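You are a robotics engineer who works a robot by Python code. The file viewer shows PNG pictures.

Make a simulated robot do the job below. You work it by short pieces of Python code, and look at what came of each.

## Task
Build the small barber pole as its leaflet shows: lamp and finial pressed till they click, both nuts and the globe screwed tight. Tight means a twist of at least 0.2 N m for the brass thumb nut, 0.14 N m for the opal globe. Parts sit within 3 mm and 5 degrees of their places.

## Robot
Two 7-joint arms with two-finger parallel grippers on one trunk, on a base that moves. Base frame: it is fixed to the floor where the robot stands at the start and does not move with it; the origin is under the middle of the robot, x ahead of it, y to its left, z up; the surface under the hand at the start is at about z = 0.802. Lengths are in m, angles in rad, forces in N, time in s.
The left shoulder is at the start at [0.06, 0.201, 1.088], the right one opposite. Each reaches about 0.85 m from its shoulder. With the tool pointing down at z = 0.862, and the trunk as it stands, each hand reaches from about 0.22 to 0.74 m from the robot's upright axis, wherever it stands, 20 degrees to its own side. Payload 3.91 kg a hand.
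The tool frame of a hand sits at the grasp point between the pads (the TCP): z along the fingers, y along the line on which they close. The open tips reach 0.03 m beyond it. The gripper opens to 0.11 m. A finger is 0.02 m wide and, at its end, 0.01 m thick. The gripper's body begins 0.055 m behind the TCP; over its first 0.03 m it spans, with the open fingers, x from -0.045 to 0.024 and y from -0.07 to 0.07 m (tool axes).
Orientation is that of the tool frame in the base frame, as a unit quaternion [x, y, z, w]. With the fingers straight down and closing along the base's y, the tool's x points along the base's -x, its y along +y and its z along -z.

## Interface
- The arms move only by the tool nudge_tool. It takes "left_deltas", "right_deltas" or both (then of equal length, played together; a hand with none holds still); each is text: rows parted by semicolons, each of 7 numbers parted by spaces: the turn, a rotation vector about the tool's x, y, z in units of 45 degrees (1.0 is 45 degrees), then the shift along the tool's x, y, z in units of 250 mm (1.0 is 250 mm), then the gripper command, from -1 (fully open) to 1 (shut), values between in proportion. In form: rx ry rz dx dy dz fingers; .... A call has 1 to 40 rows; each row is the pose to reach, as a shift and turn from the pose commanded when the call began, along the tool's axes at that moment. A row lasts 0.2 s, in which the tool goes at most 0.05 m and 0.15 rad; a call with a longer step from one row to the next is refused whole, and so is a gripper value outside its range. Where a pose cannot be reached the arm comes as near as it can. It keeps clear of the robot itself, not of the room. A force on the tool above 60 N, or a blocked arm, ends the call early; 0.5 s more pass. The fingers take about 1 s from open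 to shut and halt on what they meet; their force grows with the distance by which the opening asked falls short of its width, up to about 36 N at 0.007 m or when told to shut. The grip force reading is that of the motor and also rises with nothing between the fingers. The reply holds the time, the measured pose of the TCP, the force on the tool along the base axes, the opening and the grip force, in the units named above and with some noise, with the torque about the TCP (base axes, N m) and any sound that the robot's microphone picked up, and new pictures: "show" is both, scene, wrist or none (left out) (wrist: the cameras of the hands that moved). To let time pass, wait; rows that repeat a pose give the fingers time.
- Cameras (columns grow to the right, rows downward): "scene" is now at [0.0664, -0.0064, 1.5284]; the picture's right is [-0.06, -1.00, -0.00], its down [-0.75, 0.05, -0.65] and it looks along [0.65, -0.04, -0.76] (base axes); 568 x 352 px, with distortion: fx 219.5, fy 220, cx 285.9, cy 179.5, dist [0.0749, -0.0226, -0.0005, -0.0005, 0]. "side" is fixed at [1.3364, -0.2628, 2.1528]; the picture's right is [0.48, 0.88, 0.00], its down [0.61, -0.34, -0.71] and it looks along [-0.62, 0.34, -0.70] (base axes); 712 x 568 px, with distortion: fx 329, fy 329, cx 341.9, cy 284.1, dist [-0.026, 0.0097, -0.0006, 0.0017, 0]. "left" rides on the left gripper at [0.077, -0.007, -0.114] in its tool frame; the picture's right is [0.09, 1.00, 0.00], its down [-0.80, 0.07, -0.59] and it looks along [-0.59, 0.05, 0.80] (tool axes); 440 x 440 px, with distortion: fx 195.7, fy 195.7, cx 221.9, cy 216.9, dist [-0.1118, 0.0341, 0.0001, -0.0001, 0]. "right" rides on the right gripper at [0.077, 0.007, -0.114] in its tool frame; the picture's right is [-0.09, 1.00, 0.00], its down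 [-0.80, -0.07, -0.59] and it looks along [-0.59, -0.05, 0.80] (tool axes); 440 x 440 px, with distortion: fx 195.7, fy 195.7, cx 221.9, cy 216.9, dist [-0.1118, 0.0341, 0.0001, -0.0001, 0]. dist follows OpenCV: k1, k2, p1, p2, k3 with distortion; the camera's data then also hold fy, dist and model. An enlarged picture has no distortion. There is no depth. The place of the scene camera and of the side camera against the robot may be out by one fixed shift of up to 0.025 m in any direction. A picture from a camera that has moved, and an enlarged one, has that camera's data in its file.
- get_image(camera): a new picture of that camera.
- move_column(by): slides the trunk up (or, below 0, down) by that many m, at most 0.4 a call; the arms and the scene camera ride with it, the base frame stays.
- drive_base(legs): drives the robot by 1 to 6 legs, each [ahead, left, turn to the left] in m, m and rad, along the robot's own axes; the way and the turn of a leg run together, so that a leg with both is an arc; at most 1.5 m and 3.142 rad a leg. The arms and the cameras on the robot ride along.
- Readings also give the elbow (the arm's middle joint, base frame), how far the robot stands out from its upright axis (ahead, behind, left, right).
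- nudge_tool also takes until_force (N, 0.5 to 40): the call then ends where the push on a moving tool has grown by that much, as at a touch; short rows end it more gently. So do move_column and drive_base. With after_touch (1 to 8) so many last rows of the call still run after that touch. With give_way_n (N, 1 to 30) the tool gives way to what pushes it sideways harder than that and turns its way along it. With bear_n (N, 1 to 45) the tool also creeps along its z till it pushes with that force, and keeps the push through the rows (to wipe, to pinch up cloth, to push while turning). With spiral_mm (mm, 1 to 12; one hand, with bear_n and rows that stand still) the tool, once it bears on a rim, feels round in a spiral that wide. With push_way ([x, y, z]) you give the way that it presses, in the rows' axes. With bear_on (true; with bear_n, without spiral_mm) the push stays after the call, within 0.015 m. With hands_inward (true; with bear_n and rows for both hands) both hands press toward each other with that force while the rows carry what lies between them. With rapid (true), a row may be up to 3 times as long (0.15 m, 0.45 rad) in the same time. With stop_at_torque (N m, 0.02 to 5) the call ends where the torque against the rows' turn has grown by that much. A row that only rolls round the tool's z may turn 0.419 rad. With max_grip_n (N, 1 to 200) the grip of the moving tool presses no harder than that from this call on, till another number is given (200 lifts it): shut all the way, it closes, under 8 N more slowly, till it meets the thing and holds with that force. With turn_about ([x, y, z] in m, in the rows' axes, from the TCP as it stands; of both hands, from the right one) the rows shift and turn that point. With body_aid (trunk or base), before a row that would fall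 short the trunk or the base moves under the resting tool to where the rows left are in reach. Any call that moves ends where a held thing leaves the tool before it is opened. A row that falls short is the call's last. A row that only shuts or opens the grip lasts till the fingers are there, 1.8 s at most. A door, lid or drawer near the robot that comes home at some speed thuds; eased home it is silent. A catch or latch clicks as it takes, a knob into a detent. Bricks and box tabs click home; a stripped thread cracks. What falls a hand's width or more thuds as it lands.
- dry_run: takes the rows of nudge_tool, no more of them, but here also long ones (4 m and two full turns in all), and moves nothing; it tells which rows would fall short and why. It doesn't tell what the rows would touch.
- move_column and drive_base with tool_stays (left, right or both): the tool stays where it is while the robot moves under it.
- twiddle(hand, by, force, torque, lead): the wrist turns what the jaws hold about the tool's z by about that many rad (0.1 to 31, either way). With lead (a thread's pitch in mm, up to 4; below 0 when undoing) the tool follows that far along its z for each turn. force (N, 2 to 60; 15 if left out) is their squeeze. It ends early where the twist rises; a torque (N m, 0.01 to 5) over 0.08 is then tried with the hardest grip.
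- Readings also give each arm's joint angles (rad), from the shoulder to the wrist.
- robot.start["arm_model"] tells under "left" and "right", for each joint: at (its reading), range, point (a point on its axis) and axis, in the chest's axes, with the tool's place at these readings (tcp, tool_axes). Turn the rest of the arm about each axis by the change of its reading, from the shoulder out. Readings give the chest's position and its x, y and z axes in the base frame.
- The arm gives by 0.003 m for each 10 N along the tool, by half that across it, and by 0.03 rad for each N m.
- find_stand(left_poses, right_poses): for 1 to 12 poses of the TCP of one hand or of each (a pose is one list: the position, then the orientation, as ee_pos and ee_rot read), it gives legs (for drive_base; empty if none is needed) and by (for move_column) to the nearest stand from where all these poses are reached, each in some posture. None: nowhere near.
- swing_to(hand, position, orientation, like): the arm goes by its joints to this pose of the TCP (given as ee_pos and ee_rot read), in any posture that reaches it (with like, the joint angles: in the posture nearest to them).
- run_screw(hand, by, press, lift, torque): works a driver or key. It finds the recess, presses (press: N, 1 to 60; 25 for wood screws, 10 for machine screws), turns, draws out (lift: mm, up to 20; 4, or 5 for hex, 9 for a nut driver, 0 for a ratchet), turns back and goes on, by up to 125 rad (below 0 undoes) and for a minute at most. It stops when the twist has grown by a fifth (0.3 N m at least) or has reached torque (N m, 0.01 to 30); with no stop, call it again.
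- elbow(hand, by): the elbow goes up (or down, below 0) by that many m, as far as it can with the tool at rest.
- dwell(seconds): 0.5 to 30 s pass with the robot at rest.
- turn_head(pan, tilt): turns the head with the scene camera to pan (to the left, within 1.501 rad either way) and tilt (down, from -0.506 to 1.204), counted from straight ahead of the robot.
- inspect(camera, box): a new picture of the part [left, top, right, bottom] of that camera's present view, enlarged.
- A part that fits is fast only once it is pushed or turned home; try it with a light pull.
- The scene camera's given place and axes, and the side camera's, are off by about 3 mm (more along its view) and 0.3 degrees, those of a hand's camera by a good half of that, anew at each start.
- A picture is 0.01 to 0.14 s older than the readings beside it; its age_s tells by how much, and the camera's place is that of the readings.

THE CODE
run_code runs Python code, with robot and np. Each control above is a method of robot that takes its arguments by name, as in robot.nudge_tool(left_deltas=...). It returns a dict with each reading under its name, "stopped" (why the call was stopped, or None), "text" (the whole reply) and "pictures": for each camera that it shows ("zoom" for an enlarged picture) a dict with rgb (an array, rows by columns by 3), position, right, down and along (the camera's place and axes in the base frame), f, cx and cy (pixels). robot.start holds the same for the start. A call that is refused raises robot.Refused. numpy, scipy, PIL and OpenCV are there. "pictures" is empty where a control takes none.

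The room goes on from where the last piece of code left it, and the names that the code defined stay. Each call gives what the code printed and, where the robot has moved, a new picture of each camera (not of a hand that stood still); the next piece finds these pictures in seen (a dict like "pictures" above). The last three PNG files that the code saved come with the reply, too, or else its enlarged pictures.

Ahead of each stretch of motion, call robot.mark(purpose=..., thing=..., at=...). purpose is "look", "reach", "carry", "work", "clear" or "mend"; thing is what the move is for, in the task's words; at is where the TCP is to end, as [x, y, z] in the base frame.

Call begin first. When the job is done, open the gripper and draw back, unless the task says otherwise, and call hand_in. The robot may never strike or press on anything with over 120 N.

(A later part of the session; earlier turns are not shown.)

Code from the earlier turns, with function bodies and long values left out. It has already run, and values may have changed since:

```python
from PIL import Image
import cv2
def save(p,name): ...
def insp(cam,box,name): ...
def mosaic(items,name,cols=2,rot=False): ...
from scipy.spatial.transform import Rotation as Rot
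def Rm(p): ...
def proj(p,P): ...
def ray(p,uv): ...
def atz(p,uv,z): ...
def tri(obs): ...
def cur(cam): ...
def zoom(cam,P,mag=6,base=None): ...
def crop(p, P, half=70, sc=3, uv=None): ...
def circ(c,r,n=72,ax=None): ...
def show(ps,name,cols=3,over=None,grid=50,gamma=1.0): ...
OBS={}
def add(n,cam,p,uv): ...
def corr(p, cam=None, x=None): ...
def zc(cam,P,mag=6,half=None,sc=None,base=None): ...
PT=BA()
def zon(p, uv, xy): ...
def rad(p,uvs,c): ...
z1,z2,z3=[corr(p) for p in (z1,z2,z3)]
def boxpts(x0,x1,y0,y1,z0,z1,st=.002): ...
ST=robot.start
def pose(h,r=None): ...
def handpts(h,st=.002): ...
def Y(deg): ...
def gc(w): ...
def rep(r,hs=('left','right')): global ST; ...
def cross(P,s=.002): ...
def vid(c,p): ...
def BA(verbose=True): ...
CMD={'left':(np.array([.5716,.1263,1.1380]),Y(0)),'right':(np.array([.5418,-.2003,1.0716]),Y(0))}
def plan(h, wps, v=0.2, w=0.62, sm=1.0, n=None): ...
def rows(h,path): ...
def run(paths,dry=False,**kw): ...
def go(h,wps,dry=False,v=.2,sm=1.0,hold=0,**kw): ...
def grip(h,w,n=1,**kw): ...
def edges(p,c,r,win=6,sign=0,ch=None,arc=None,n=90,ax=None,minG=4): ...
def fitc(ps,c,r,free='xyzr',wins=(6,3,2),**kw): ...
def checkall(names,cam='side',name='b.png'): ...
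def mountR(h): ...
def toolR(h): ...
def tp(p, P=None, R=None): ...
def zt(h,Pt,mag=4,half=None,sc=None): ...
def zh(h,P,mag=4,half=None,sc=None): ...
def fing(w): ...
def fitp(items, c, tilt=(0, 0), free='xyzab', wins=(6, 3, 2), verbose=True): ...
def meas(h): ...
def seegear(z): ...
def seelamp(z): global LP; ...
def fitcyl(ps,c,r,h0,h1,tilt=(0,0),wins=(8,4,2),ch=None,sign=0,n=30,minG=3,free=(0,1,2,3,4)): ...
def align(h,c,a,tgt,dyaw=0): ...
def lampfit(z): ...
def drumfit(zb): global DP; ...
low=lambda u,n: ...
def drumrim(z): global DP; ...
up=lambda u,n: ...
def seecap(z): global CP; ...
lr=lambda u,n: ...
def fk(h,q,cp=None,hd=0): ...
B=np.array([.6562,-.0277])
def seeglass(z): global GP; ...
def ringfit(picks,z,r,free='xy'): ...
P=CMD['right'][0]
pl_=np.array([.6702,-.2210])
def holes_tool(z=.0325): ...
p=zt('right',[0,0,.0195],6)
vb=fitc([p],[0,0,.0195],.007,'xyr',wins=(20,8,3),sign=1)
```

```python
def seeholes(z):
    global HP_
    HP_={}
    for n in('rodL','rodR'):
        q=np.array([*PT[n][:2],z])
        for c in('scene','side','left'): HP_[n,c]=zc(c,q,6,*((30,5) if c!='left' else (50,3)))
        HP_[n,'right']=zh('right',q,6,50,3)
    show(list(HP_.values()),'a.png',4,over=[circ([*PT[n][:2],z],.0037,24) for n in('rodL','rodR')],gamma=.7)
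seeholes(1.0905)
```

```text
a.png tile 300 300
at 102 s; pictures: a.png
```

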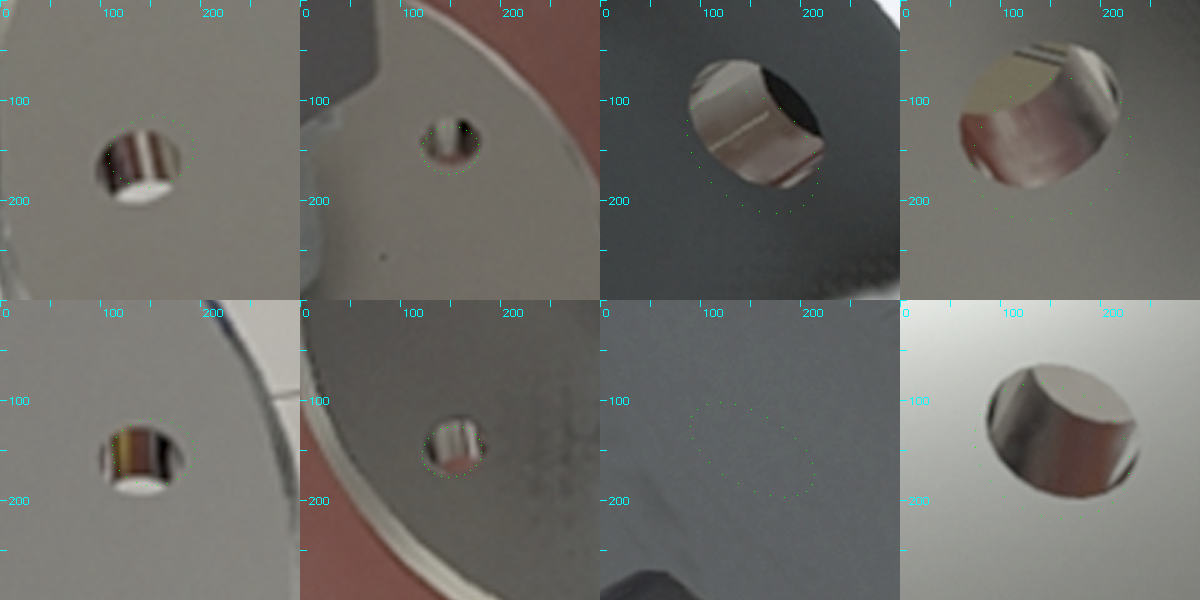

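View /workdir/runs/start0/b.png

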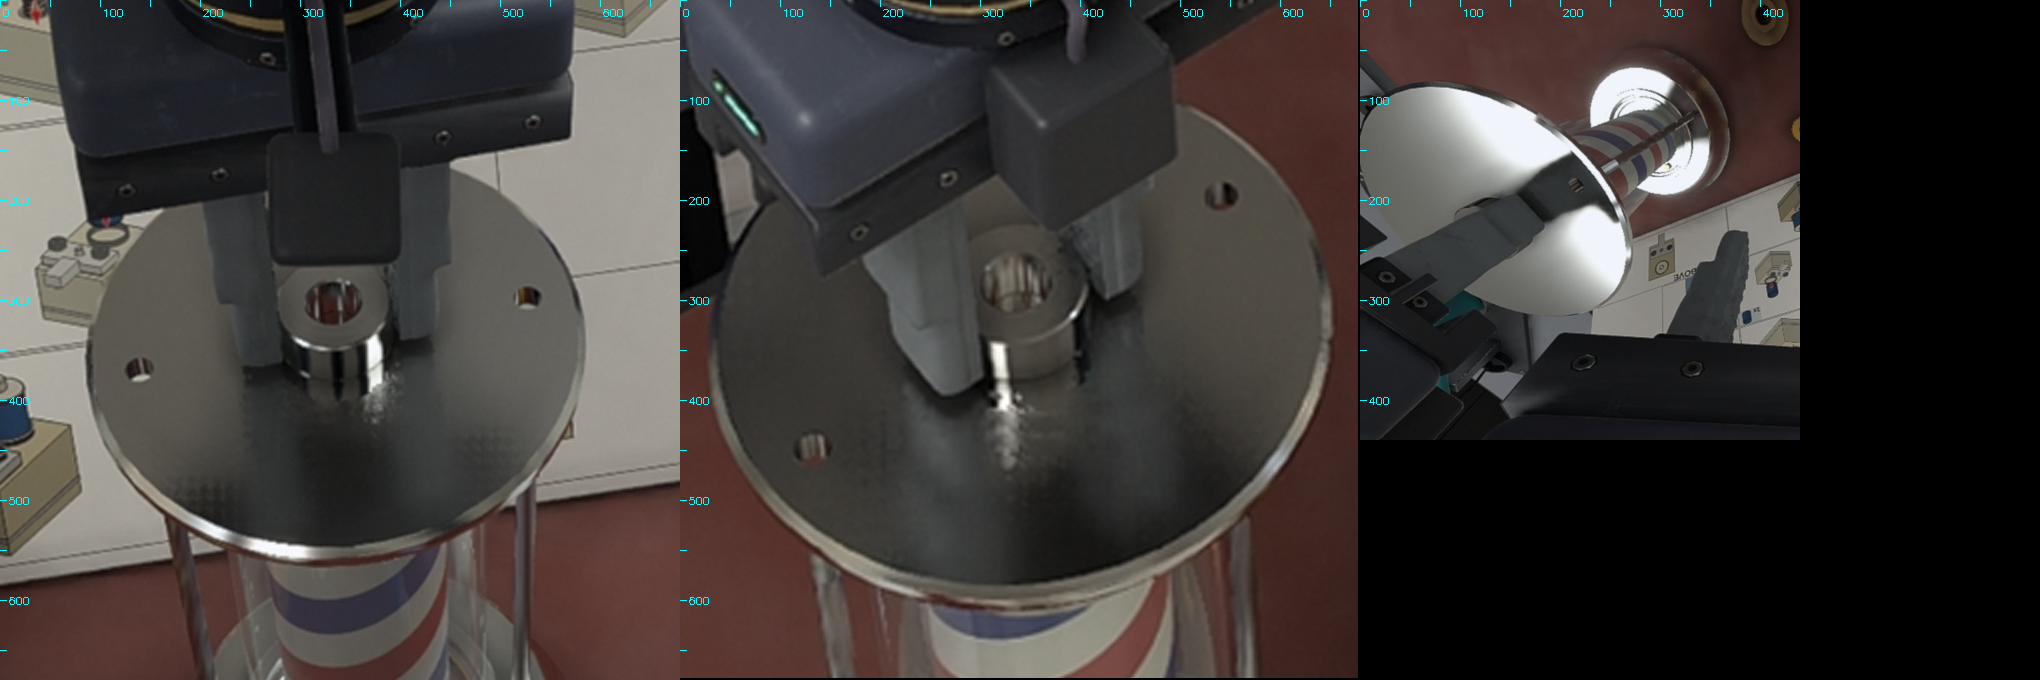

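```python
def two(n):
    o=[(corr(p,c),uv) for c,p,uv in OBS[n] if c=='side']+[[(corr(p,c),uv) for c,p,uv in OBS[n] if c=='scene'][-1]]
    return tri(o)[0]
RL,RR=two('rodL'),two('rodR'); print(RL,RR,two('pin'))
def holeerr(a,b,c,d):
    hl,e1=tri([(HP_['rodL','scene'],a),(HP_['rodL','side'],b)]); hr,e2=tri([(HP_['rodR','scene'],c),(HP_['rodR','side'],d)])
    ang=lambda v:np.degrees(np.arctan2(-v[0],v[1]))
    dy=ang(RL-RR)-ang(hl-hr); dd=(RL+RR-hl-hr)/2
    print(hl,hr,e1,e2,'need',dd*1000,'yaw',dy); return dd,dy
dd,dy=holeerr((138,166),(151,140),(141,160),(156,145))
P=CMD['right'][0]+[dd[0]*.8,dd[1]*.8,-.010]; R=Rot.from_euler('z',dy,degrees=True)*CMD['right'][1]
if np.linalg.norm(dd[:2])<.004 and abs(dy)<1.5:
    go('right',[(P,R,None,.022),(P-[0,0,.036],)],v=.013,until_force=4)
    seeholes(CMD['right'][0][2]-.033)
```

```text
[0.6485 0.0237 1.0659] [ 0.6636 -0.079   1.0655] [ 0.6567 -0.0263  1.0596]
[0.6472 0.0247 1.0903] [ 0.6631 -0.0781  1.0902] [0.1, 0.1] [0.1, 0.1] need [  0.8748  -0.9668 -24.5659] yaw -0.41481527328608436
t 105.5 stopped: stopped in row 14 (right hand): the force on the tool changed by as much as was asked; the commanded pose now lies on the row's line, as far along as the tool got
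  right [ 0.6576 -0.0296  1.0909] yaw,ty,tx [ 8.26  0.23 -0.02] F [2.0, 0.0, -3.7] T [-0.01, -0.06, 0.0] w 0.0295 gf 35.6
  >> right joints allow a turn about the tool's z of: [3.491, -4.189]
  >> stopped in row 14 (right hand): the force on the tool changed by as much as was asked; the commanded pose now lies on the row's line, as far along as the tool got
  resync right [ 0.6577 -0.0293  1.0913]
a.png tile 300 300
at 106 s; pictures: scene, right, side, a.png
```

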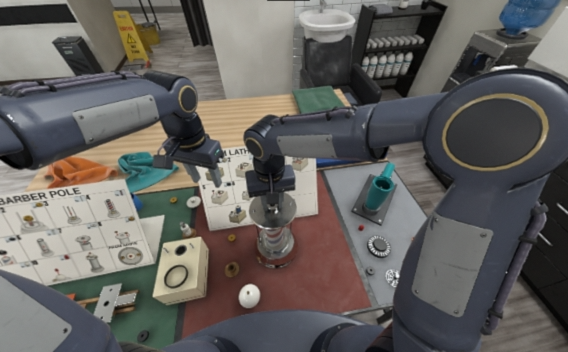

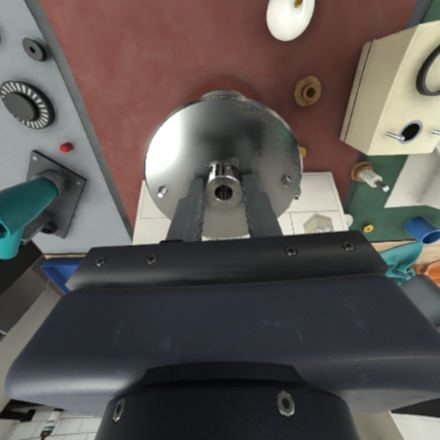

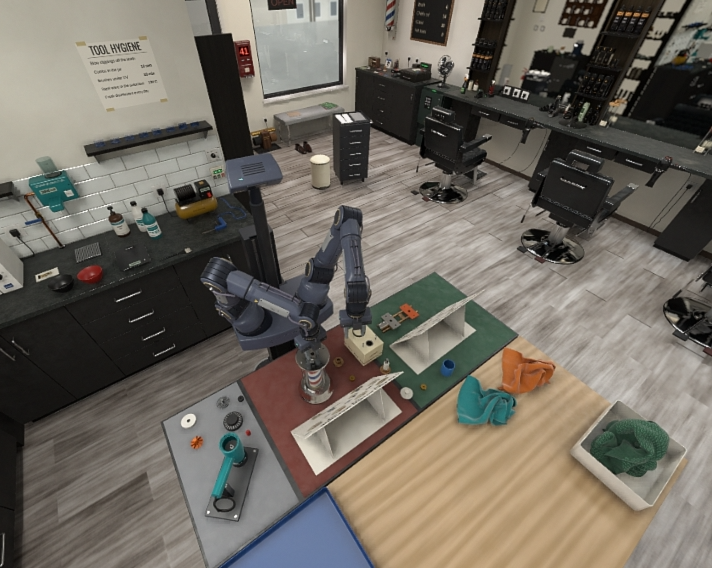

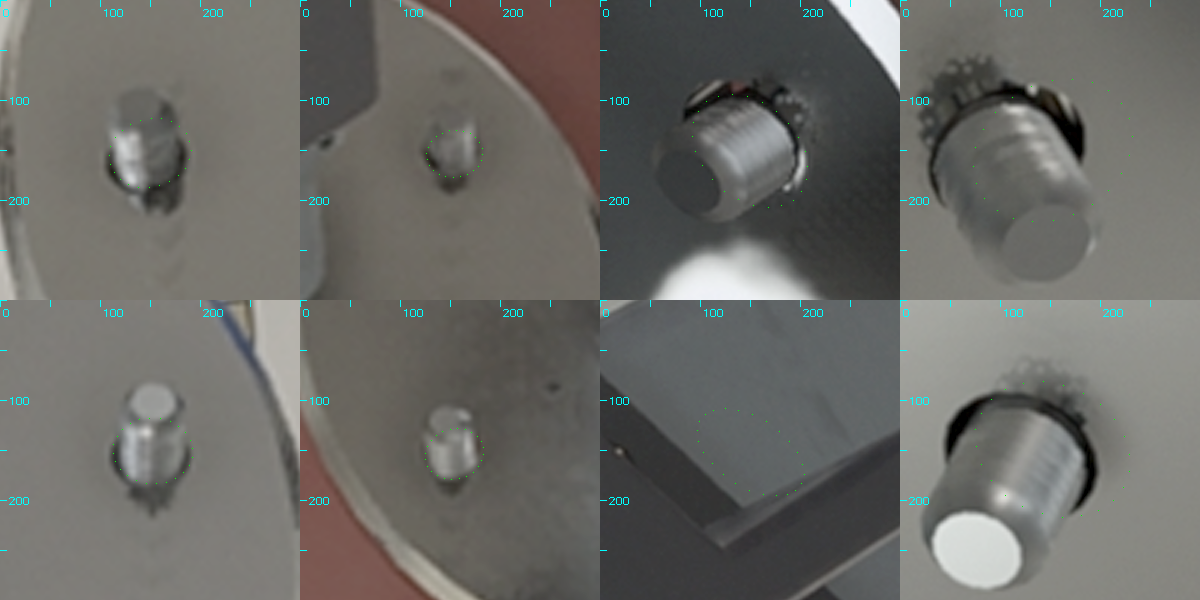

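```python
P=CMD['right'][0]+[.001,.0001,0]
go('right',[(P,None,None,.004),(P-[0,0,.012],)],v=.01,until_force=6)
seeholes(CMD['right'][0][2]-.033)
```

```text
t 107.3 stopped: stopped in row 6 (right hand): the force on the tool changed by as much as was asked; the commanded pose now lies on the row's line, as far along as the tool got
  right [ 0.6571 -0.0287  1.0895] yaw,ty,tx [8.15 0.35 0.09] F [0.5, -0.5, -1.4] T [0.03, 0.01, -0.01] w 0.0295 gf 36.0
  >> right joints allow a turn about the tool's z of: [3.491, -4.189]
  >> stopped in row 6 (right hand): the force on the tool changed by as much as was asked; the commanded pose now lies on the row's line, as far along as the tool got
  resync right [ 0.6578 -0.0289  1.0903]
a.png tile 300 300
at 107 s; pictures: scene, side, a.png
```

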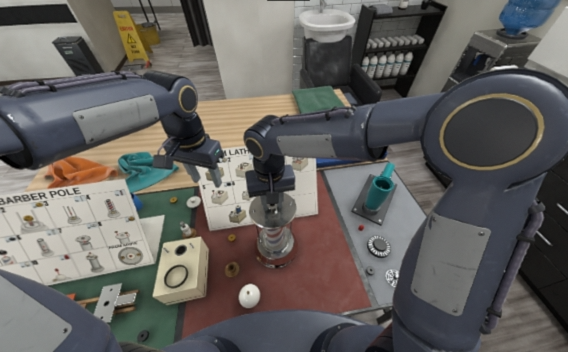

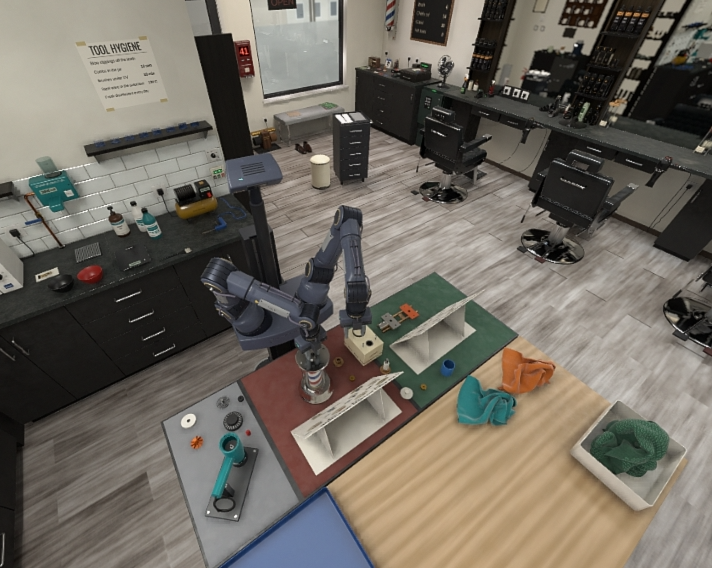

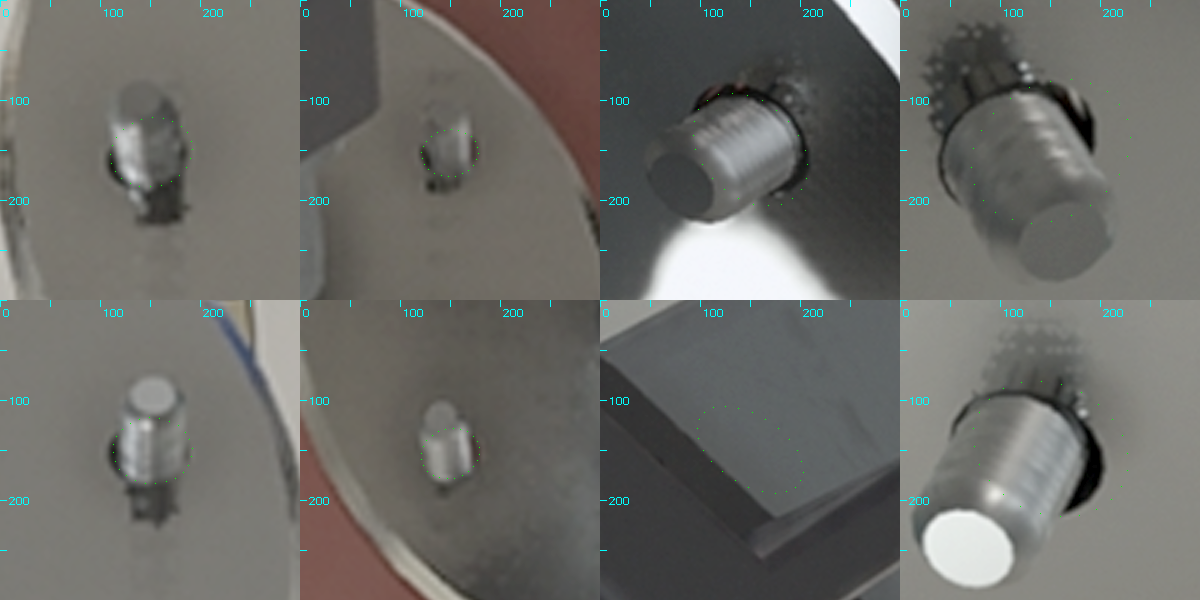

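```python
import glob,os,json
fs=sorted(glob.glob('*_zoom.png'),key=lambda s:int(s.split('_')[0])); print(len(fs),fs[-40:])
im=Image.open(fs[-1]); print(im.info)
```

```text
0 []
Traceback (most recent call last):
  File "code60", line 4, in <module>
    im=Image.open(fs[-1]); print(im.info)
                  ~~^^^^
IndexError: list index out of range
at 107 s; pictures: none, as the robot has not moved
```

```python
ps=[zc('scene',[*B,.93],6),zc('side',[*B,.93],6),zc('left',[*B,.95],3)]
c,a=fitcyl(ps[:2],[*B,.95],.039,-.07,.03,wins=(4,2.5,2),n=60,minG=1.5,free=(0,1,4)); print((c[:2]-B)*1000)
c,a=fitcyl(ps,[*B,.95],.039,-.07,.03,wins=(4,2.5,2),n=60,minG=1.5,free=(0,1,4)); print((c[:2]-B)*1000)
ft=[zc('scene',[*B,.862],6,100,4),zc('side',[*B,.862],6,80,5),zc('left',[*B,.862],6,200,2)]
bz=[zc('scene',[*B,1.07],6,50,4),zc('side',[*B,1.07],6,40,5),zh('right',[*B,1.07],6,200,1)]
show(ft,'a.png',gamma=.8)
show(bz+[ps[2]],'c.png',4,gamma=.7,over=[circ([*B,1.0705],.007)])
```

```text
cyl at z=0.9500 [ 0.6572 -0.0274] tilt deg [0. 0.] r 0.0390 res 0.25 n 239
[1.0117 0.2564]
  cyl at z=0.9500 [ 0.6569 -0.0273] tilt deg [0. 0.] r 0.0390 res 0.32 n 324
[0.6779 0.3537]
a.png tile 800 800
c.png tile 440 440
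at 107 s; pictures: c.png
```

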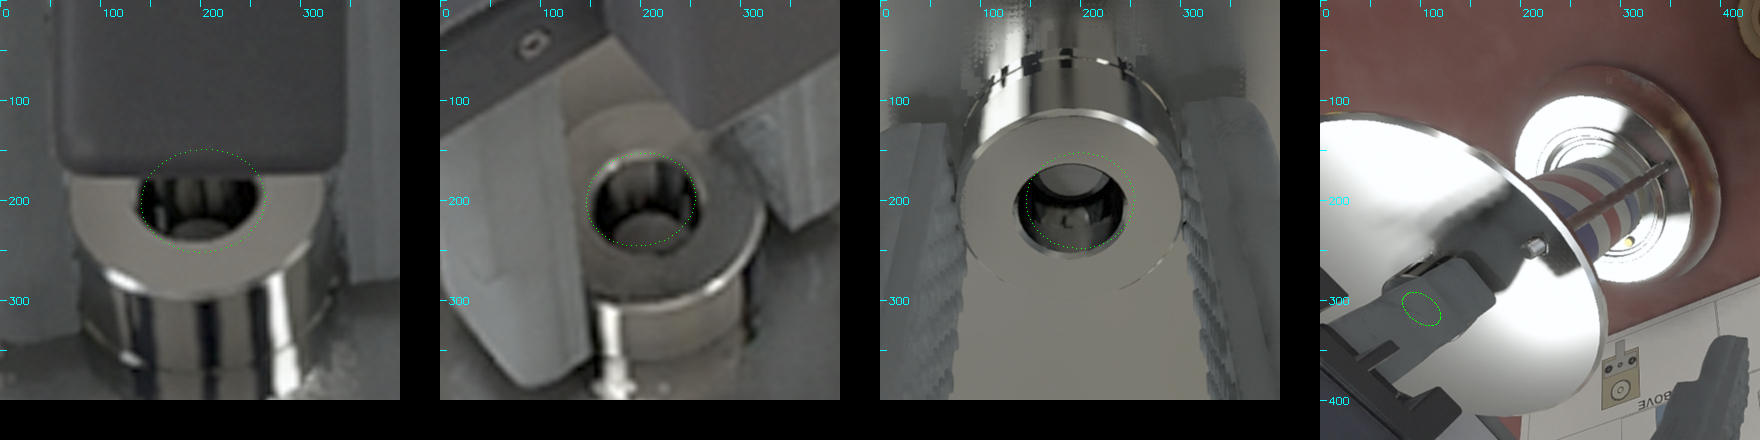

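View /workdir/runs/start0/a.png

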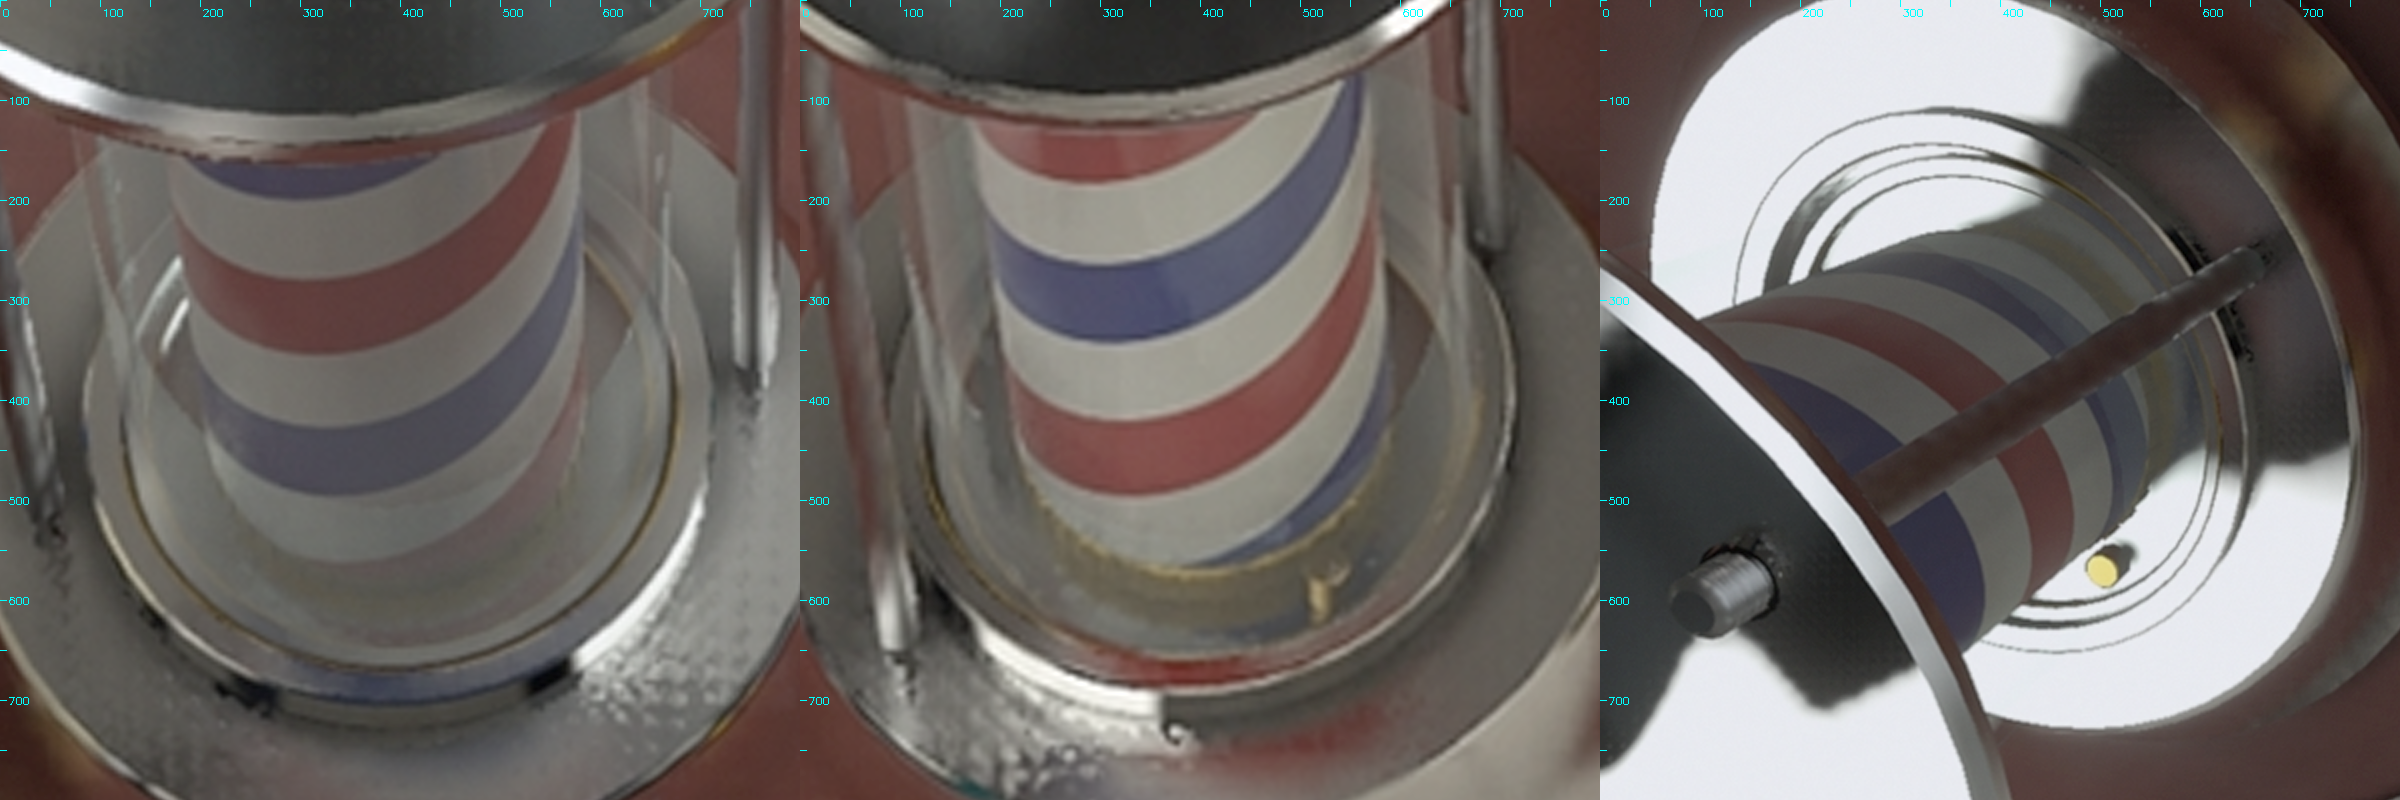

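```python
mosaic([('scene',[76,226,110,254]),('scene',[106,220,140,246]),('scene',[10,266,50,298]),('scene',[80,250,114,280])],'a.png',2)
mosaic([('left',[390,45,440,95])],'b.png',1)
```

```text
at 107 s; pictures: a.png, b.png
```

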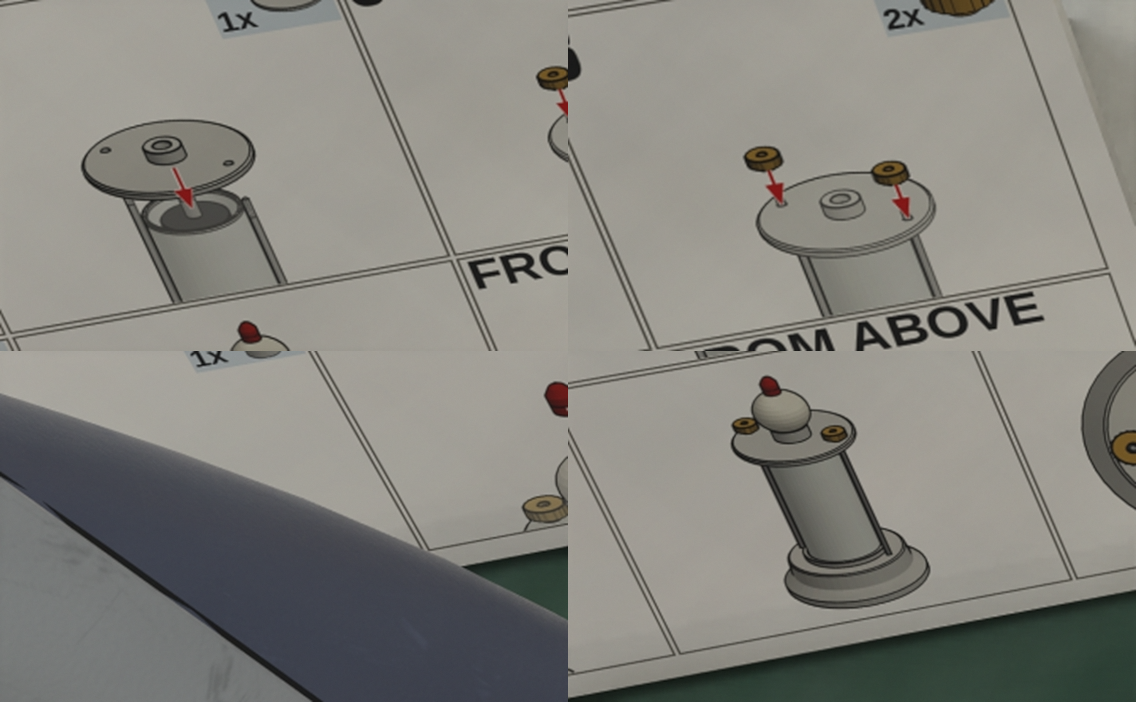

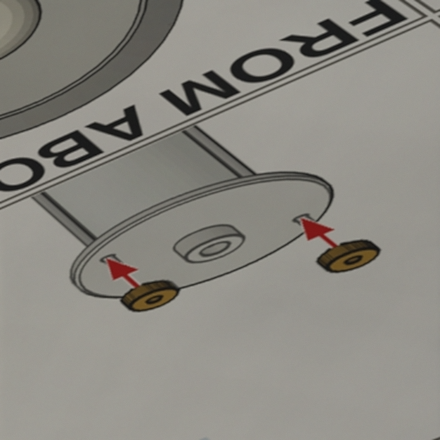

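```python
Sc2=corr(cur('scene'),'scene'); Sd2=corr(cur('side'),'side')
z3c=corr(z3)
BRl=atz(z3c,(292,263),.806); TRl=atz(z3c,(385,227),1.067); TLl=atz(z3c,(576,95),1.067)
ex=(TRl-TLl)/np.linalg.norm(TRl-TLl); ey=(BRl-TRl); ey-=ex*(ey@ex); Hh=np.linalg.norm(ey); ey/=Hh; Ww=np.linalg.norm(TRl-TLl); print(Ww,Hh,ex,ey)
def rect(cam,u,v,half=.05,px=600):
    c=TLl+ex*u+ey*v; p=zc(cam,c,10 if cam=='scene' else 6)
    s=np.linspace(-half,half,px); UU,VV=np.meshgrid(s,s); X=c+UU.reshape(-1,1)*ex+VV.reshape(-1,1)*ey; m=proj(p,X).astype(np.float32)
    return {'rgb':cv2.remap(p['rgb'],m[:,0].reshape(px,px),m[:,1].reshape(px,px),cv2.INTER_CUBIC)}
RC=[rect('scene',Ww*a,Hh*b) for a,b in[(.62,.82),(.86,.28),(.86,.55),(.38,.82),(.62,.55),(.38,.55)]]
show(RC,'a.png',3,gamma=.8)
```

```text
0.42201721750815013 0.30141785432679735 [ 0.1369 -0.9906  0.    ] [-0.4955 -0.0685 -0.8659]
a.png tile 600 600
at 107 s; pictures: a.png
```

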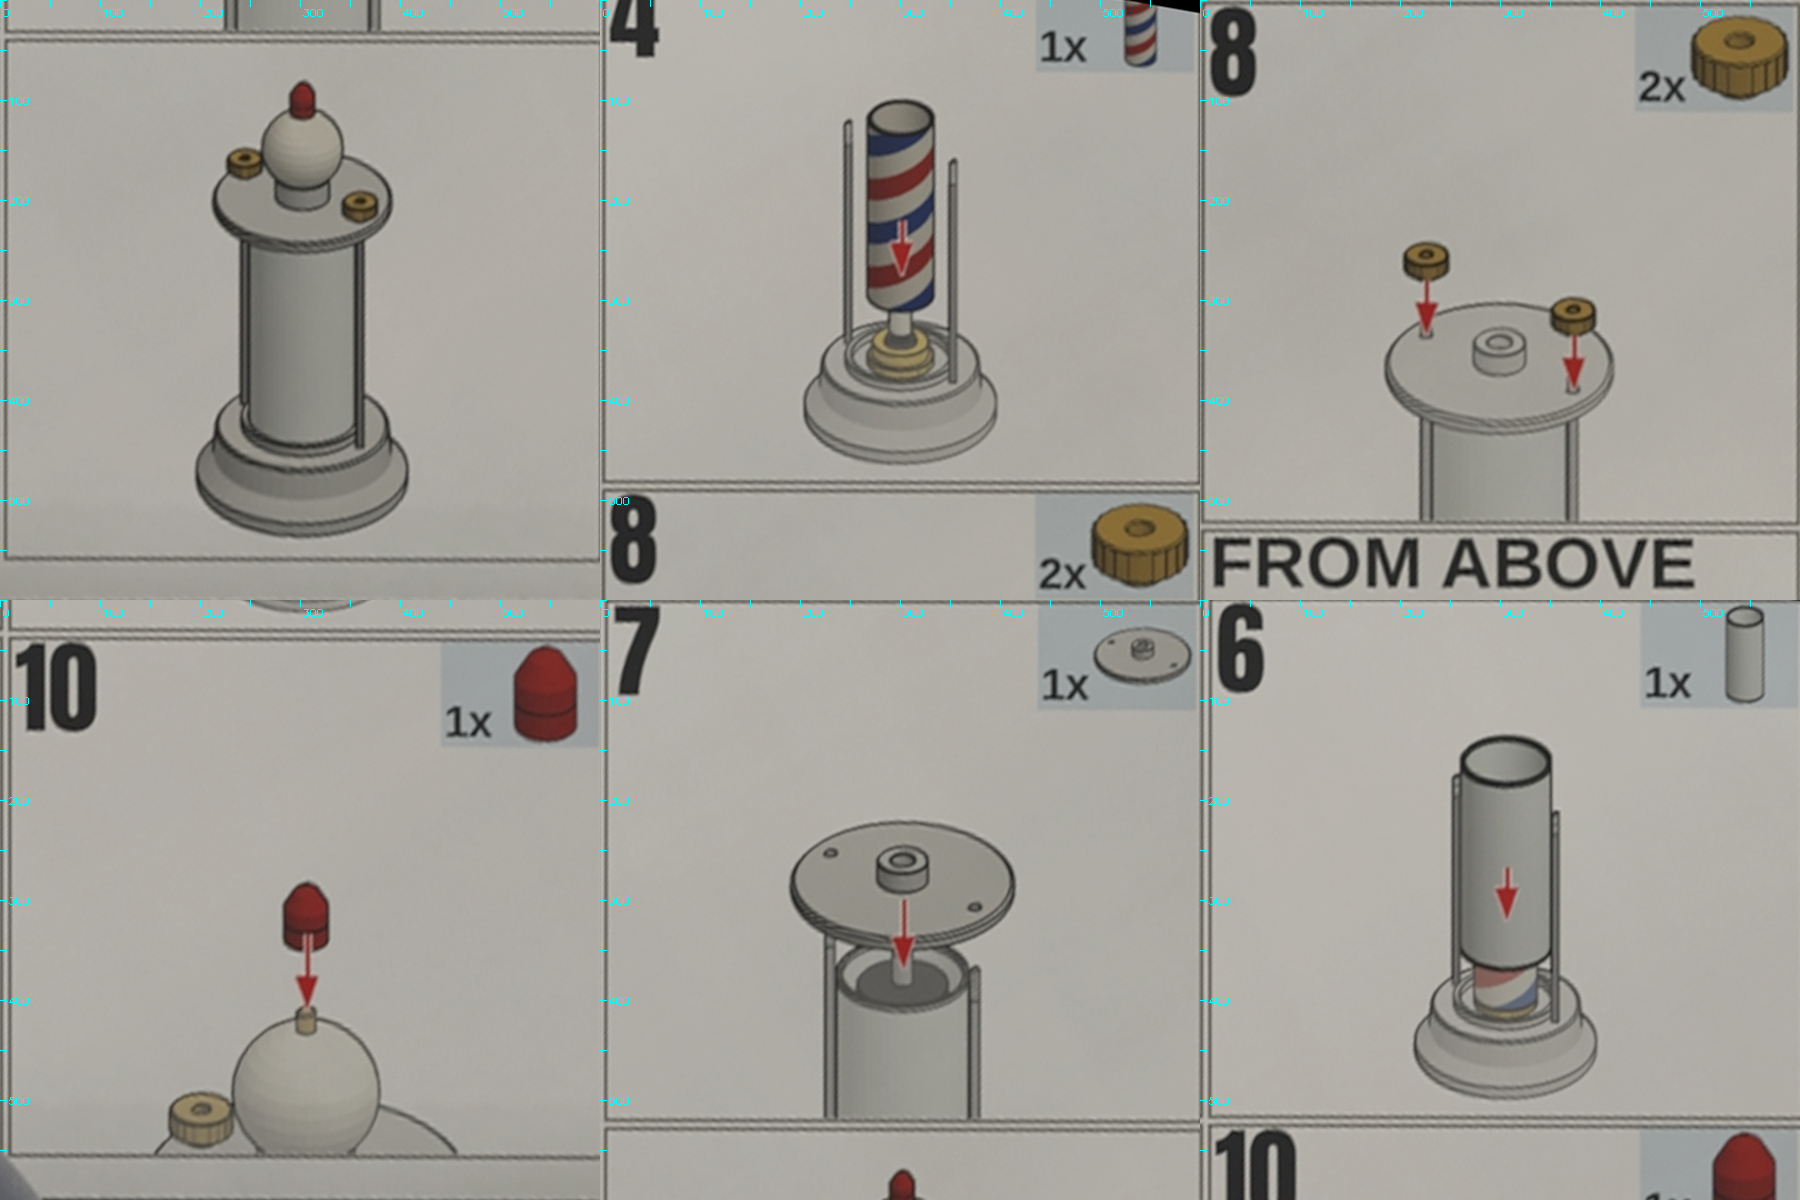

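```python
P=CMD['right'][0]+[0,-.0008,.001]
go('right',[(P,None,None,.004),(P-[0,0,.012],)],v=.008,until_force=6)
seeholes(CMD['right'][0][2]-.033)
```

```text
t 109.1 stopped: stopped in row 7 (right hand): the force on the tool changed by as much as was asked; the commanded pose now lies on the row's line, as far along as the tool got
  right [ 0.6585 -0.0289  1.0897] yaw,ty,tx [8.02 0.24 0.1 ] F [1.2, 0.9, -1.1] T [0.06, 0.02, -0.04] w 0.0295 gf 35.9
  >> right joints allow a turn about the tool's z of: [3.491, -4.189]
  >> stopped in row 7 (right hand): the force on the tool changed by as much as was asked; the commanded pose now lies on the row's line, as far along as the tool got
  resync right [ 0.6585 -0.0294  1.0902]
a.png tile 300 300
at 109 s; pictures: scene, side, a.png
```

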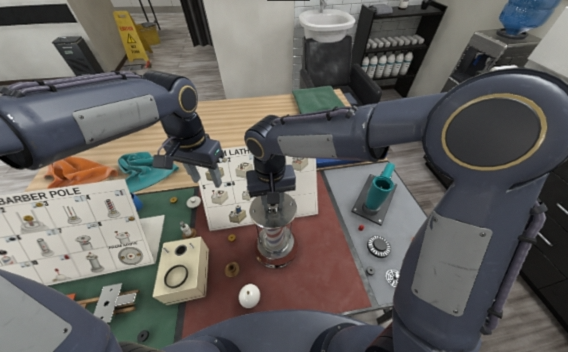

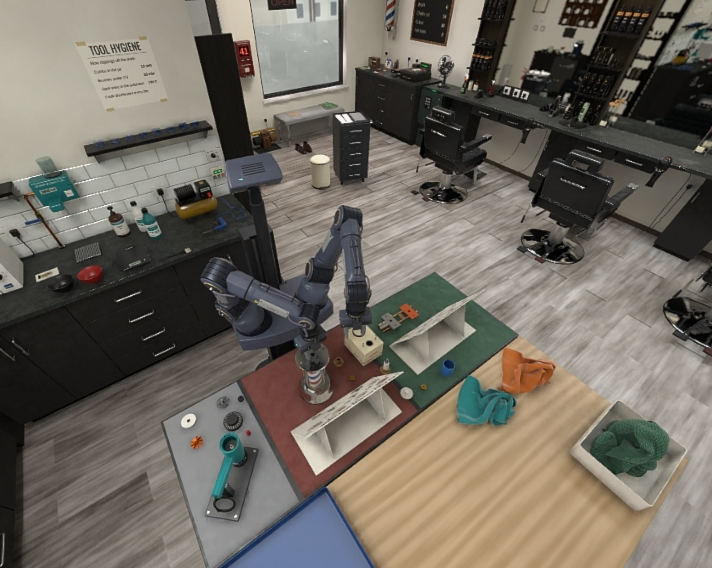

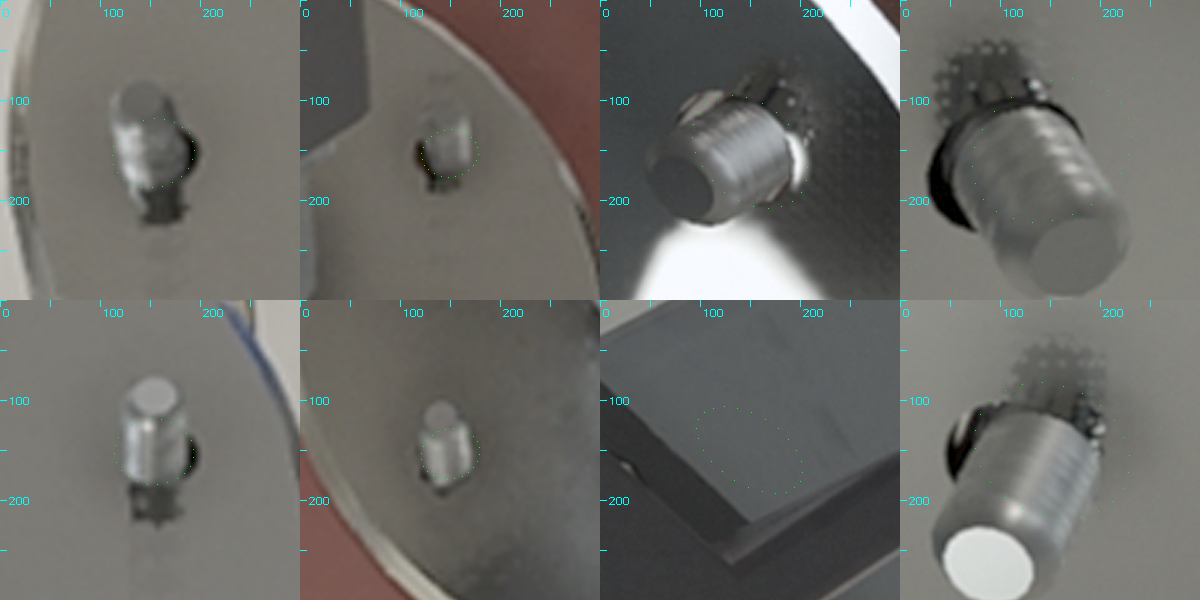

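```python
p=zc('left',[*B,.86],6)
def polar(p,c,r0,r1,nr=200,na=360):
    a=np.linspace(0,2*np.pi,na,endpoint=False); r=np.linspace(r0,r1,nr); A,Rr=np.meshgrid(a,r)
    X=np.c_[c[0]+(Rr*np.cos(A)).ravel(),c[1]+(Rr*np.sin(A)).ravel(),np.full(A.size,c[2])]; m=proj(p,X).astype(np.float32)
    return {'rgb':cv2.remap(p['rgb'],m[:,0].reshape(nr,na),m[:,1].reshape(nr,na),cv2.INTER_CUBIC)}
vo=fitc([p],[*B,.862],.045,'xyr',wins=(5,3,2),sign=1,minG=8)
o=[polar(p,[*vo[:2],z],.030,.050,400,720) for z in(.862,.857)]
pg=zc('left',[*B,.95],3); im=pg['rgb'].astype(float); e=np.clip(128+6*(cv2.GaussianBlur(im,(0,0),.8)-cv2.GaussianBlur(im,(0,0),5)),0,255).astype(np.uint8); pe=dict(pg); pe['rgb']=e
show(o,'a.png',2); show([crop(pe,[*B,.92],130,3)],'b.png',over=[np.concatenate([circ([*vo[:2],z],.039,120) for z in(.87,.9,.93,.96)])])
```

```text
fit [ 0.6562 -0.0294  0.862   0.045 ] med res mm 0.12 [54]
a.png tile 720 400
b.png tile 780 780
at 109 s; pictures: a.png, b.png
```

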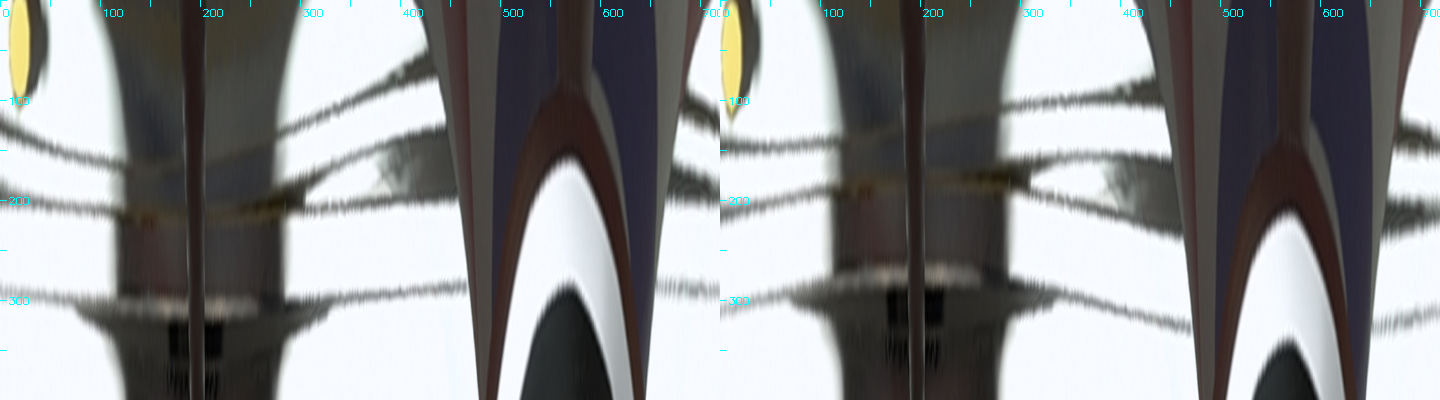

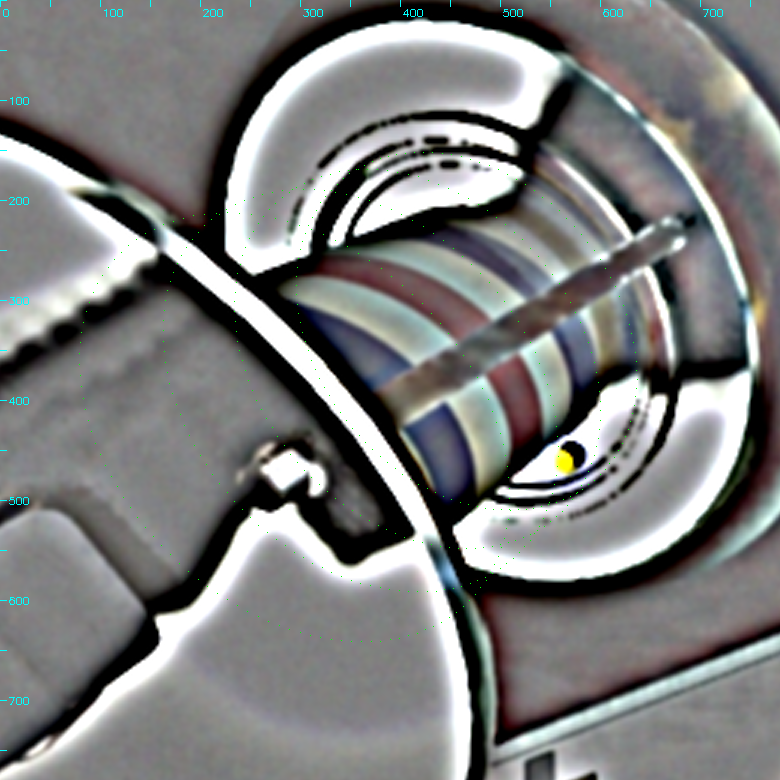

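```python
P=CMD['right'][0]+[.0009,.0005,.001]
go('right',[(P,None,None,.004),(P-[0,0,.012],)],v=.008,until_force=6)
seeholes(CMD['right'][0][2]-.033)
```

```text
t 111.1 stopped: stopped in row 7 (right hand): the force on the tool changed by as much as was asked; the commanded pose now lies on the row's line, as far along as the tool got
  right [ 0.6588 -0.0285  1.0895] yaw,ty,tx [8.26 0.12 0.11] F [0.8, 0.9, -0.4] T [0.03, -0.02, 0.01] w 0.0295 gf 36.3
  >> right joints allow a turn about the tool's z of: [3.491, -4.189]
  >> stopped in row 7 (right hand): the force on the tool changed by as much as was asked; the commanded pose now lies on the row's line, as far along as the tool got
  resync right [ 0.6589 -0.0289  1.0901]
a.png tile 300 300
at 111 s; pictures: scene, side, a.png
```

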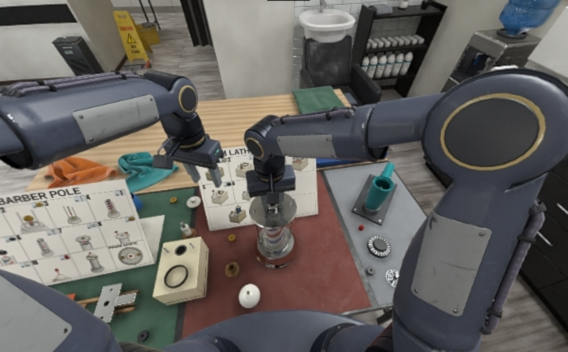

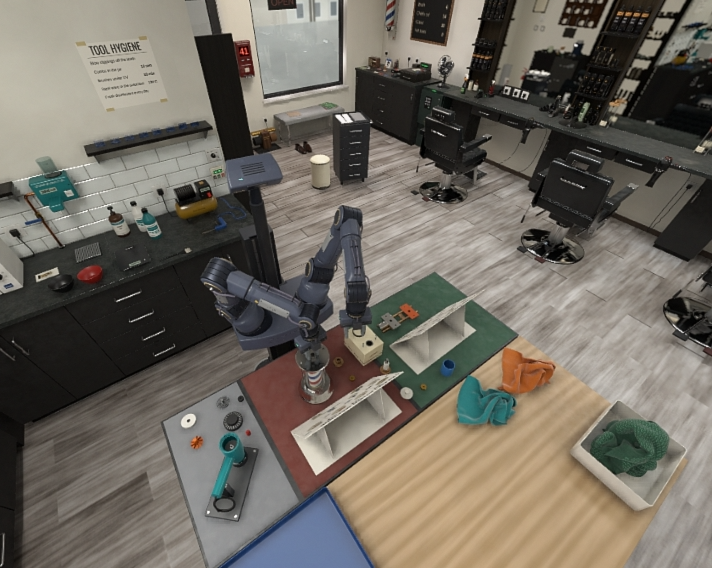

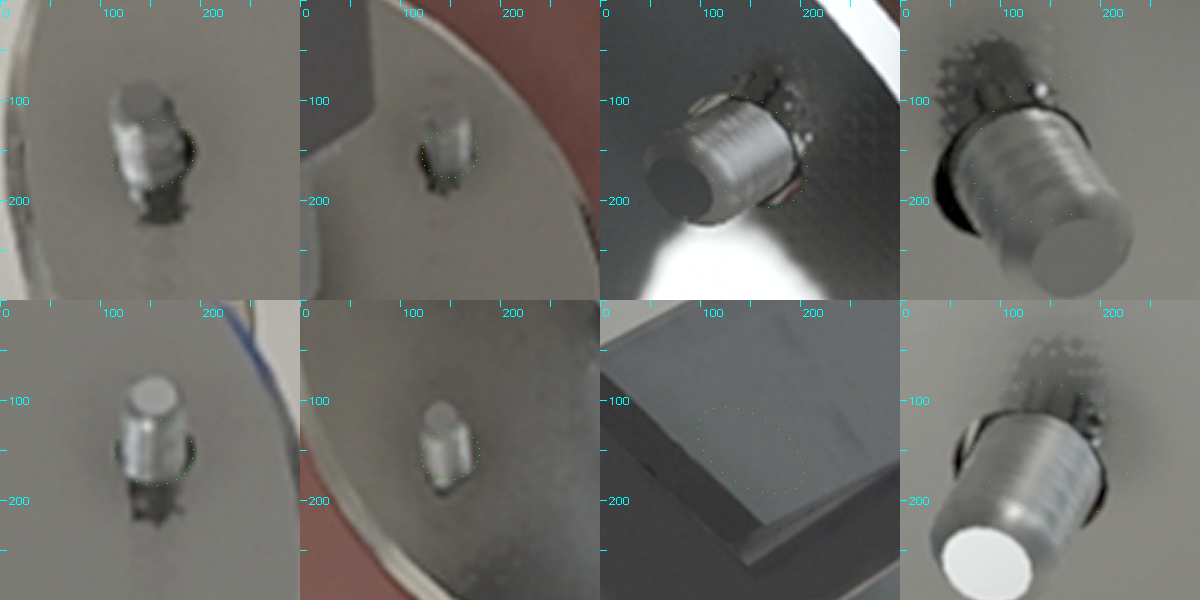

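```python
L=[('rodL','scene'),('rodR','scene'),('rodL','side'),('rodR','side'),('nut1','side'),('nut1','scene')]
T=[zc(c,PT[n],6,30,5) for n,c in L]
bz=[zc('scene',[*B,1.07],6,37.5,4),zc('side',[*B,1.07],6,30,5),zh('right',[*B,1.07],6,100,1.5)]
show(T+bz,'a.png',3,over={**{k:[cross(PT[n])] for k,(n,c) in enumerate(L)},6:[],7:[],8:[]},gamma=.6)
RC=[rect('scene',Ww*.62,Hh*.82-.019,.02,600),rect('scene',Ww*.62,Hh*.82+.021,.02,600),rect('scene',Ww*.86,Hh*.55+.008,.025,600),rect('left',Ww*.86,Hh*.55+.008,.025,600),rect('scene',Ww*.38-.01,Hh*.82+.03,.02,600),rect('scene',Ww*.62,Hh*.55+.006,.025,600)]
show(RC,'b.png',3,gamma=.8)
```

```text
a.png tile 300 300
b.png tile 600 600
at 111 s; pictures: a.png, b.png
```

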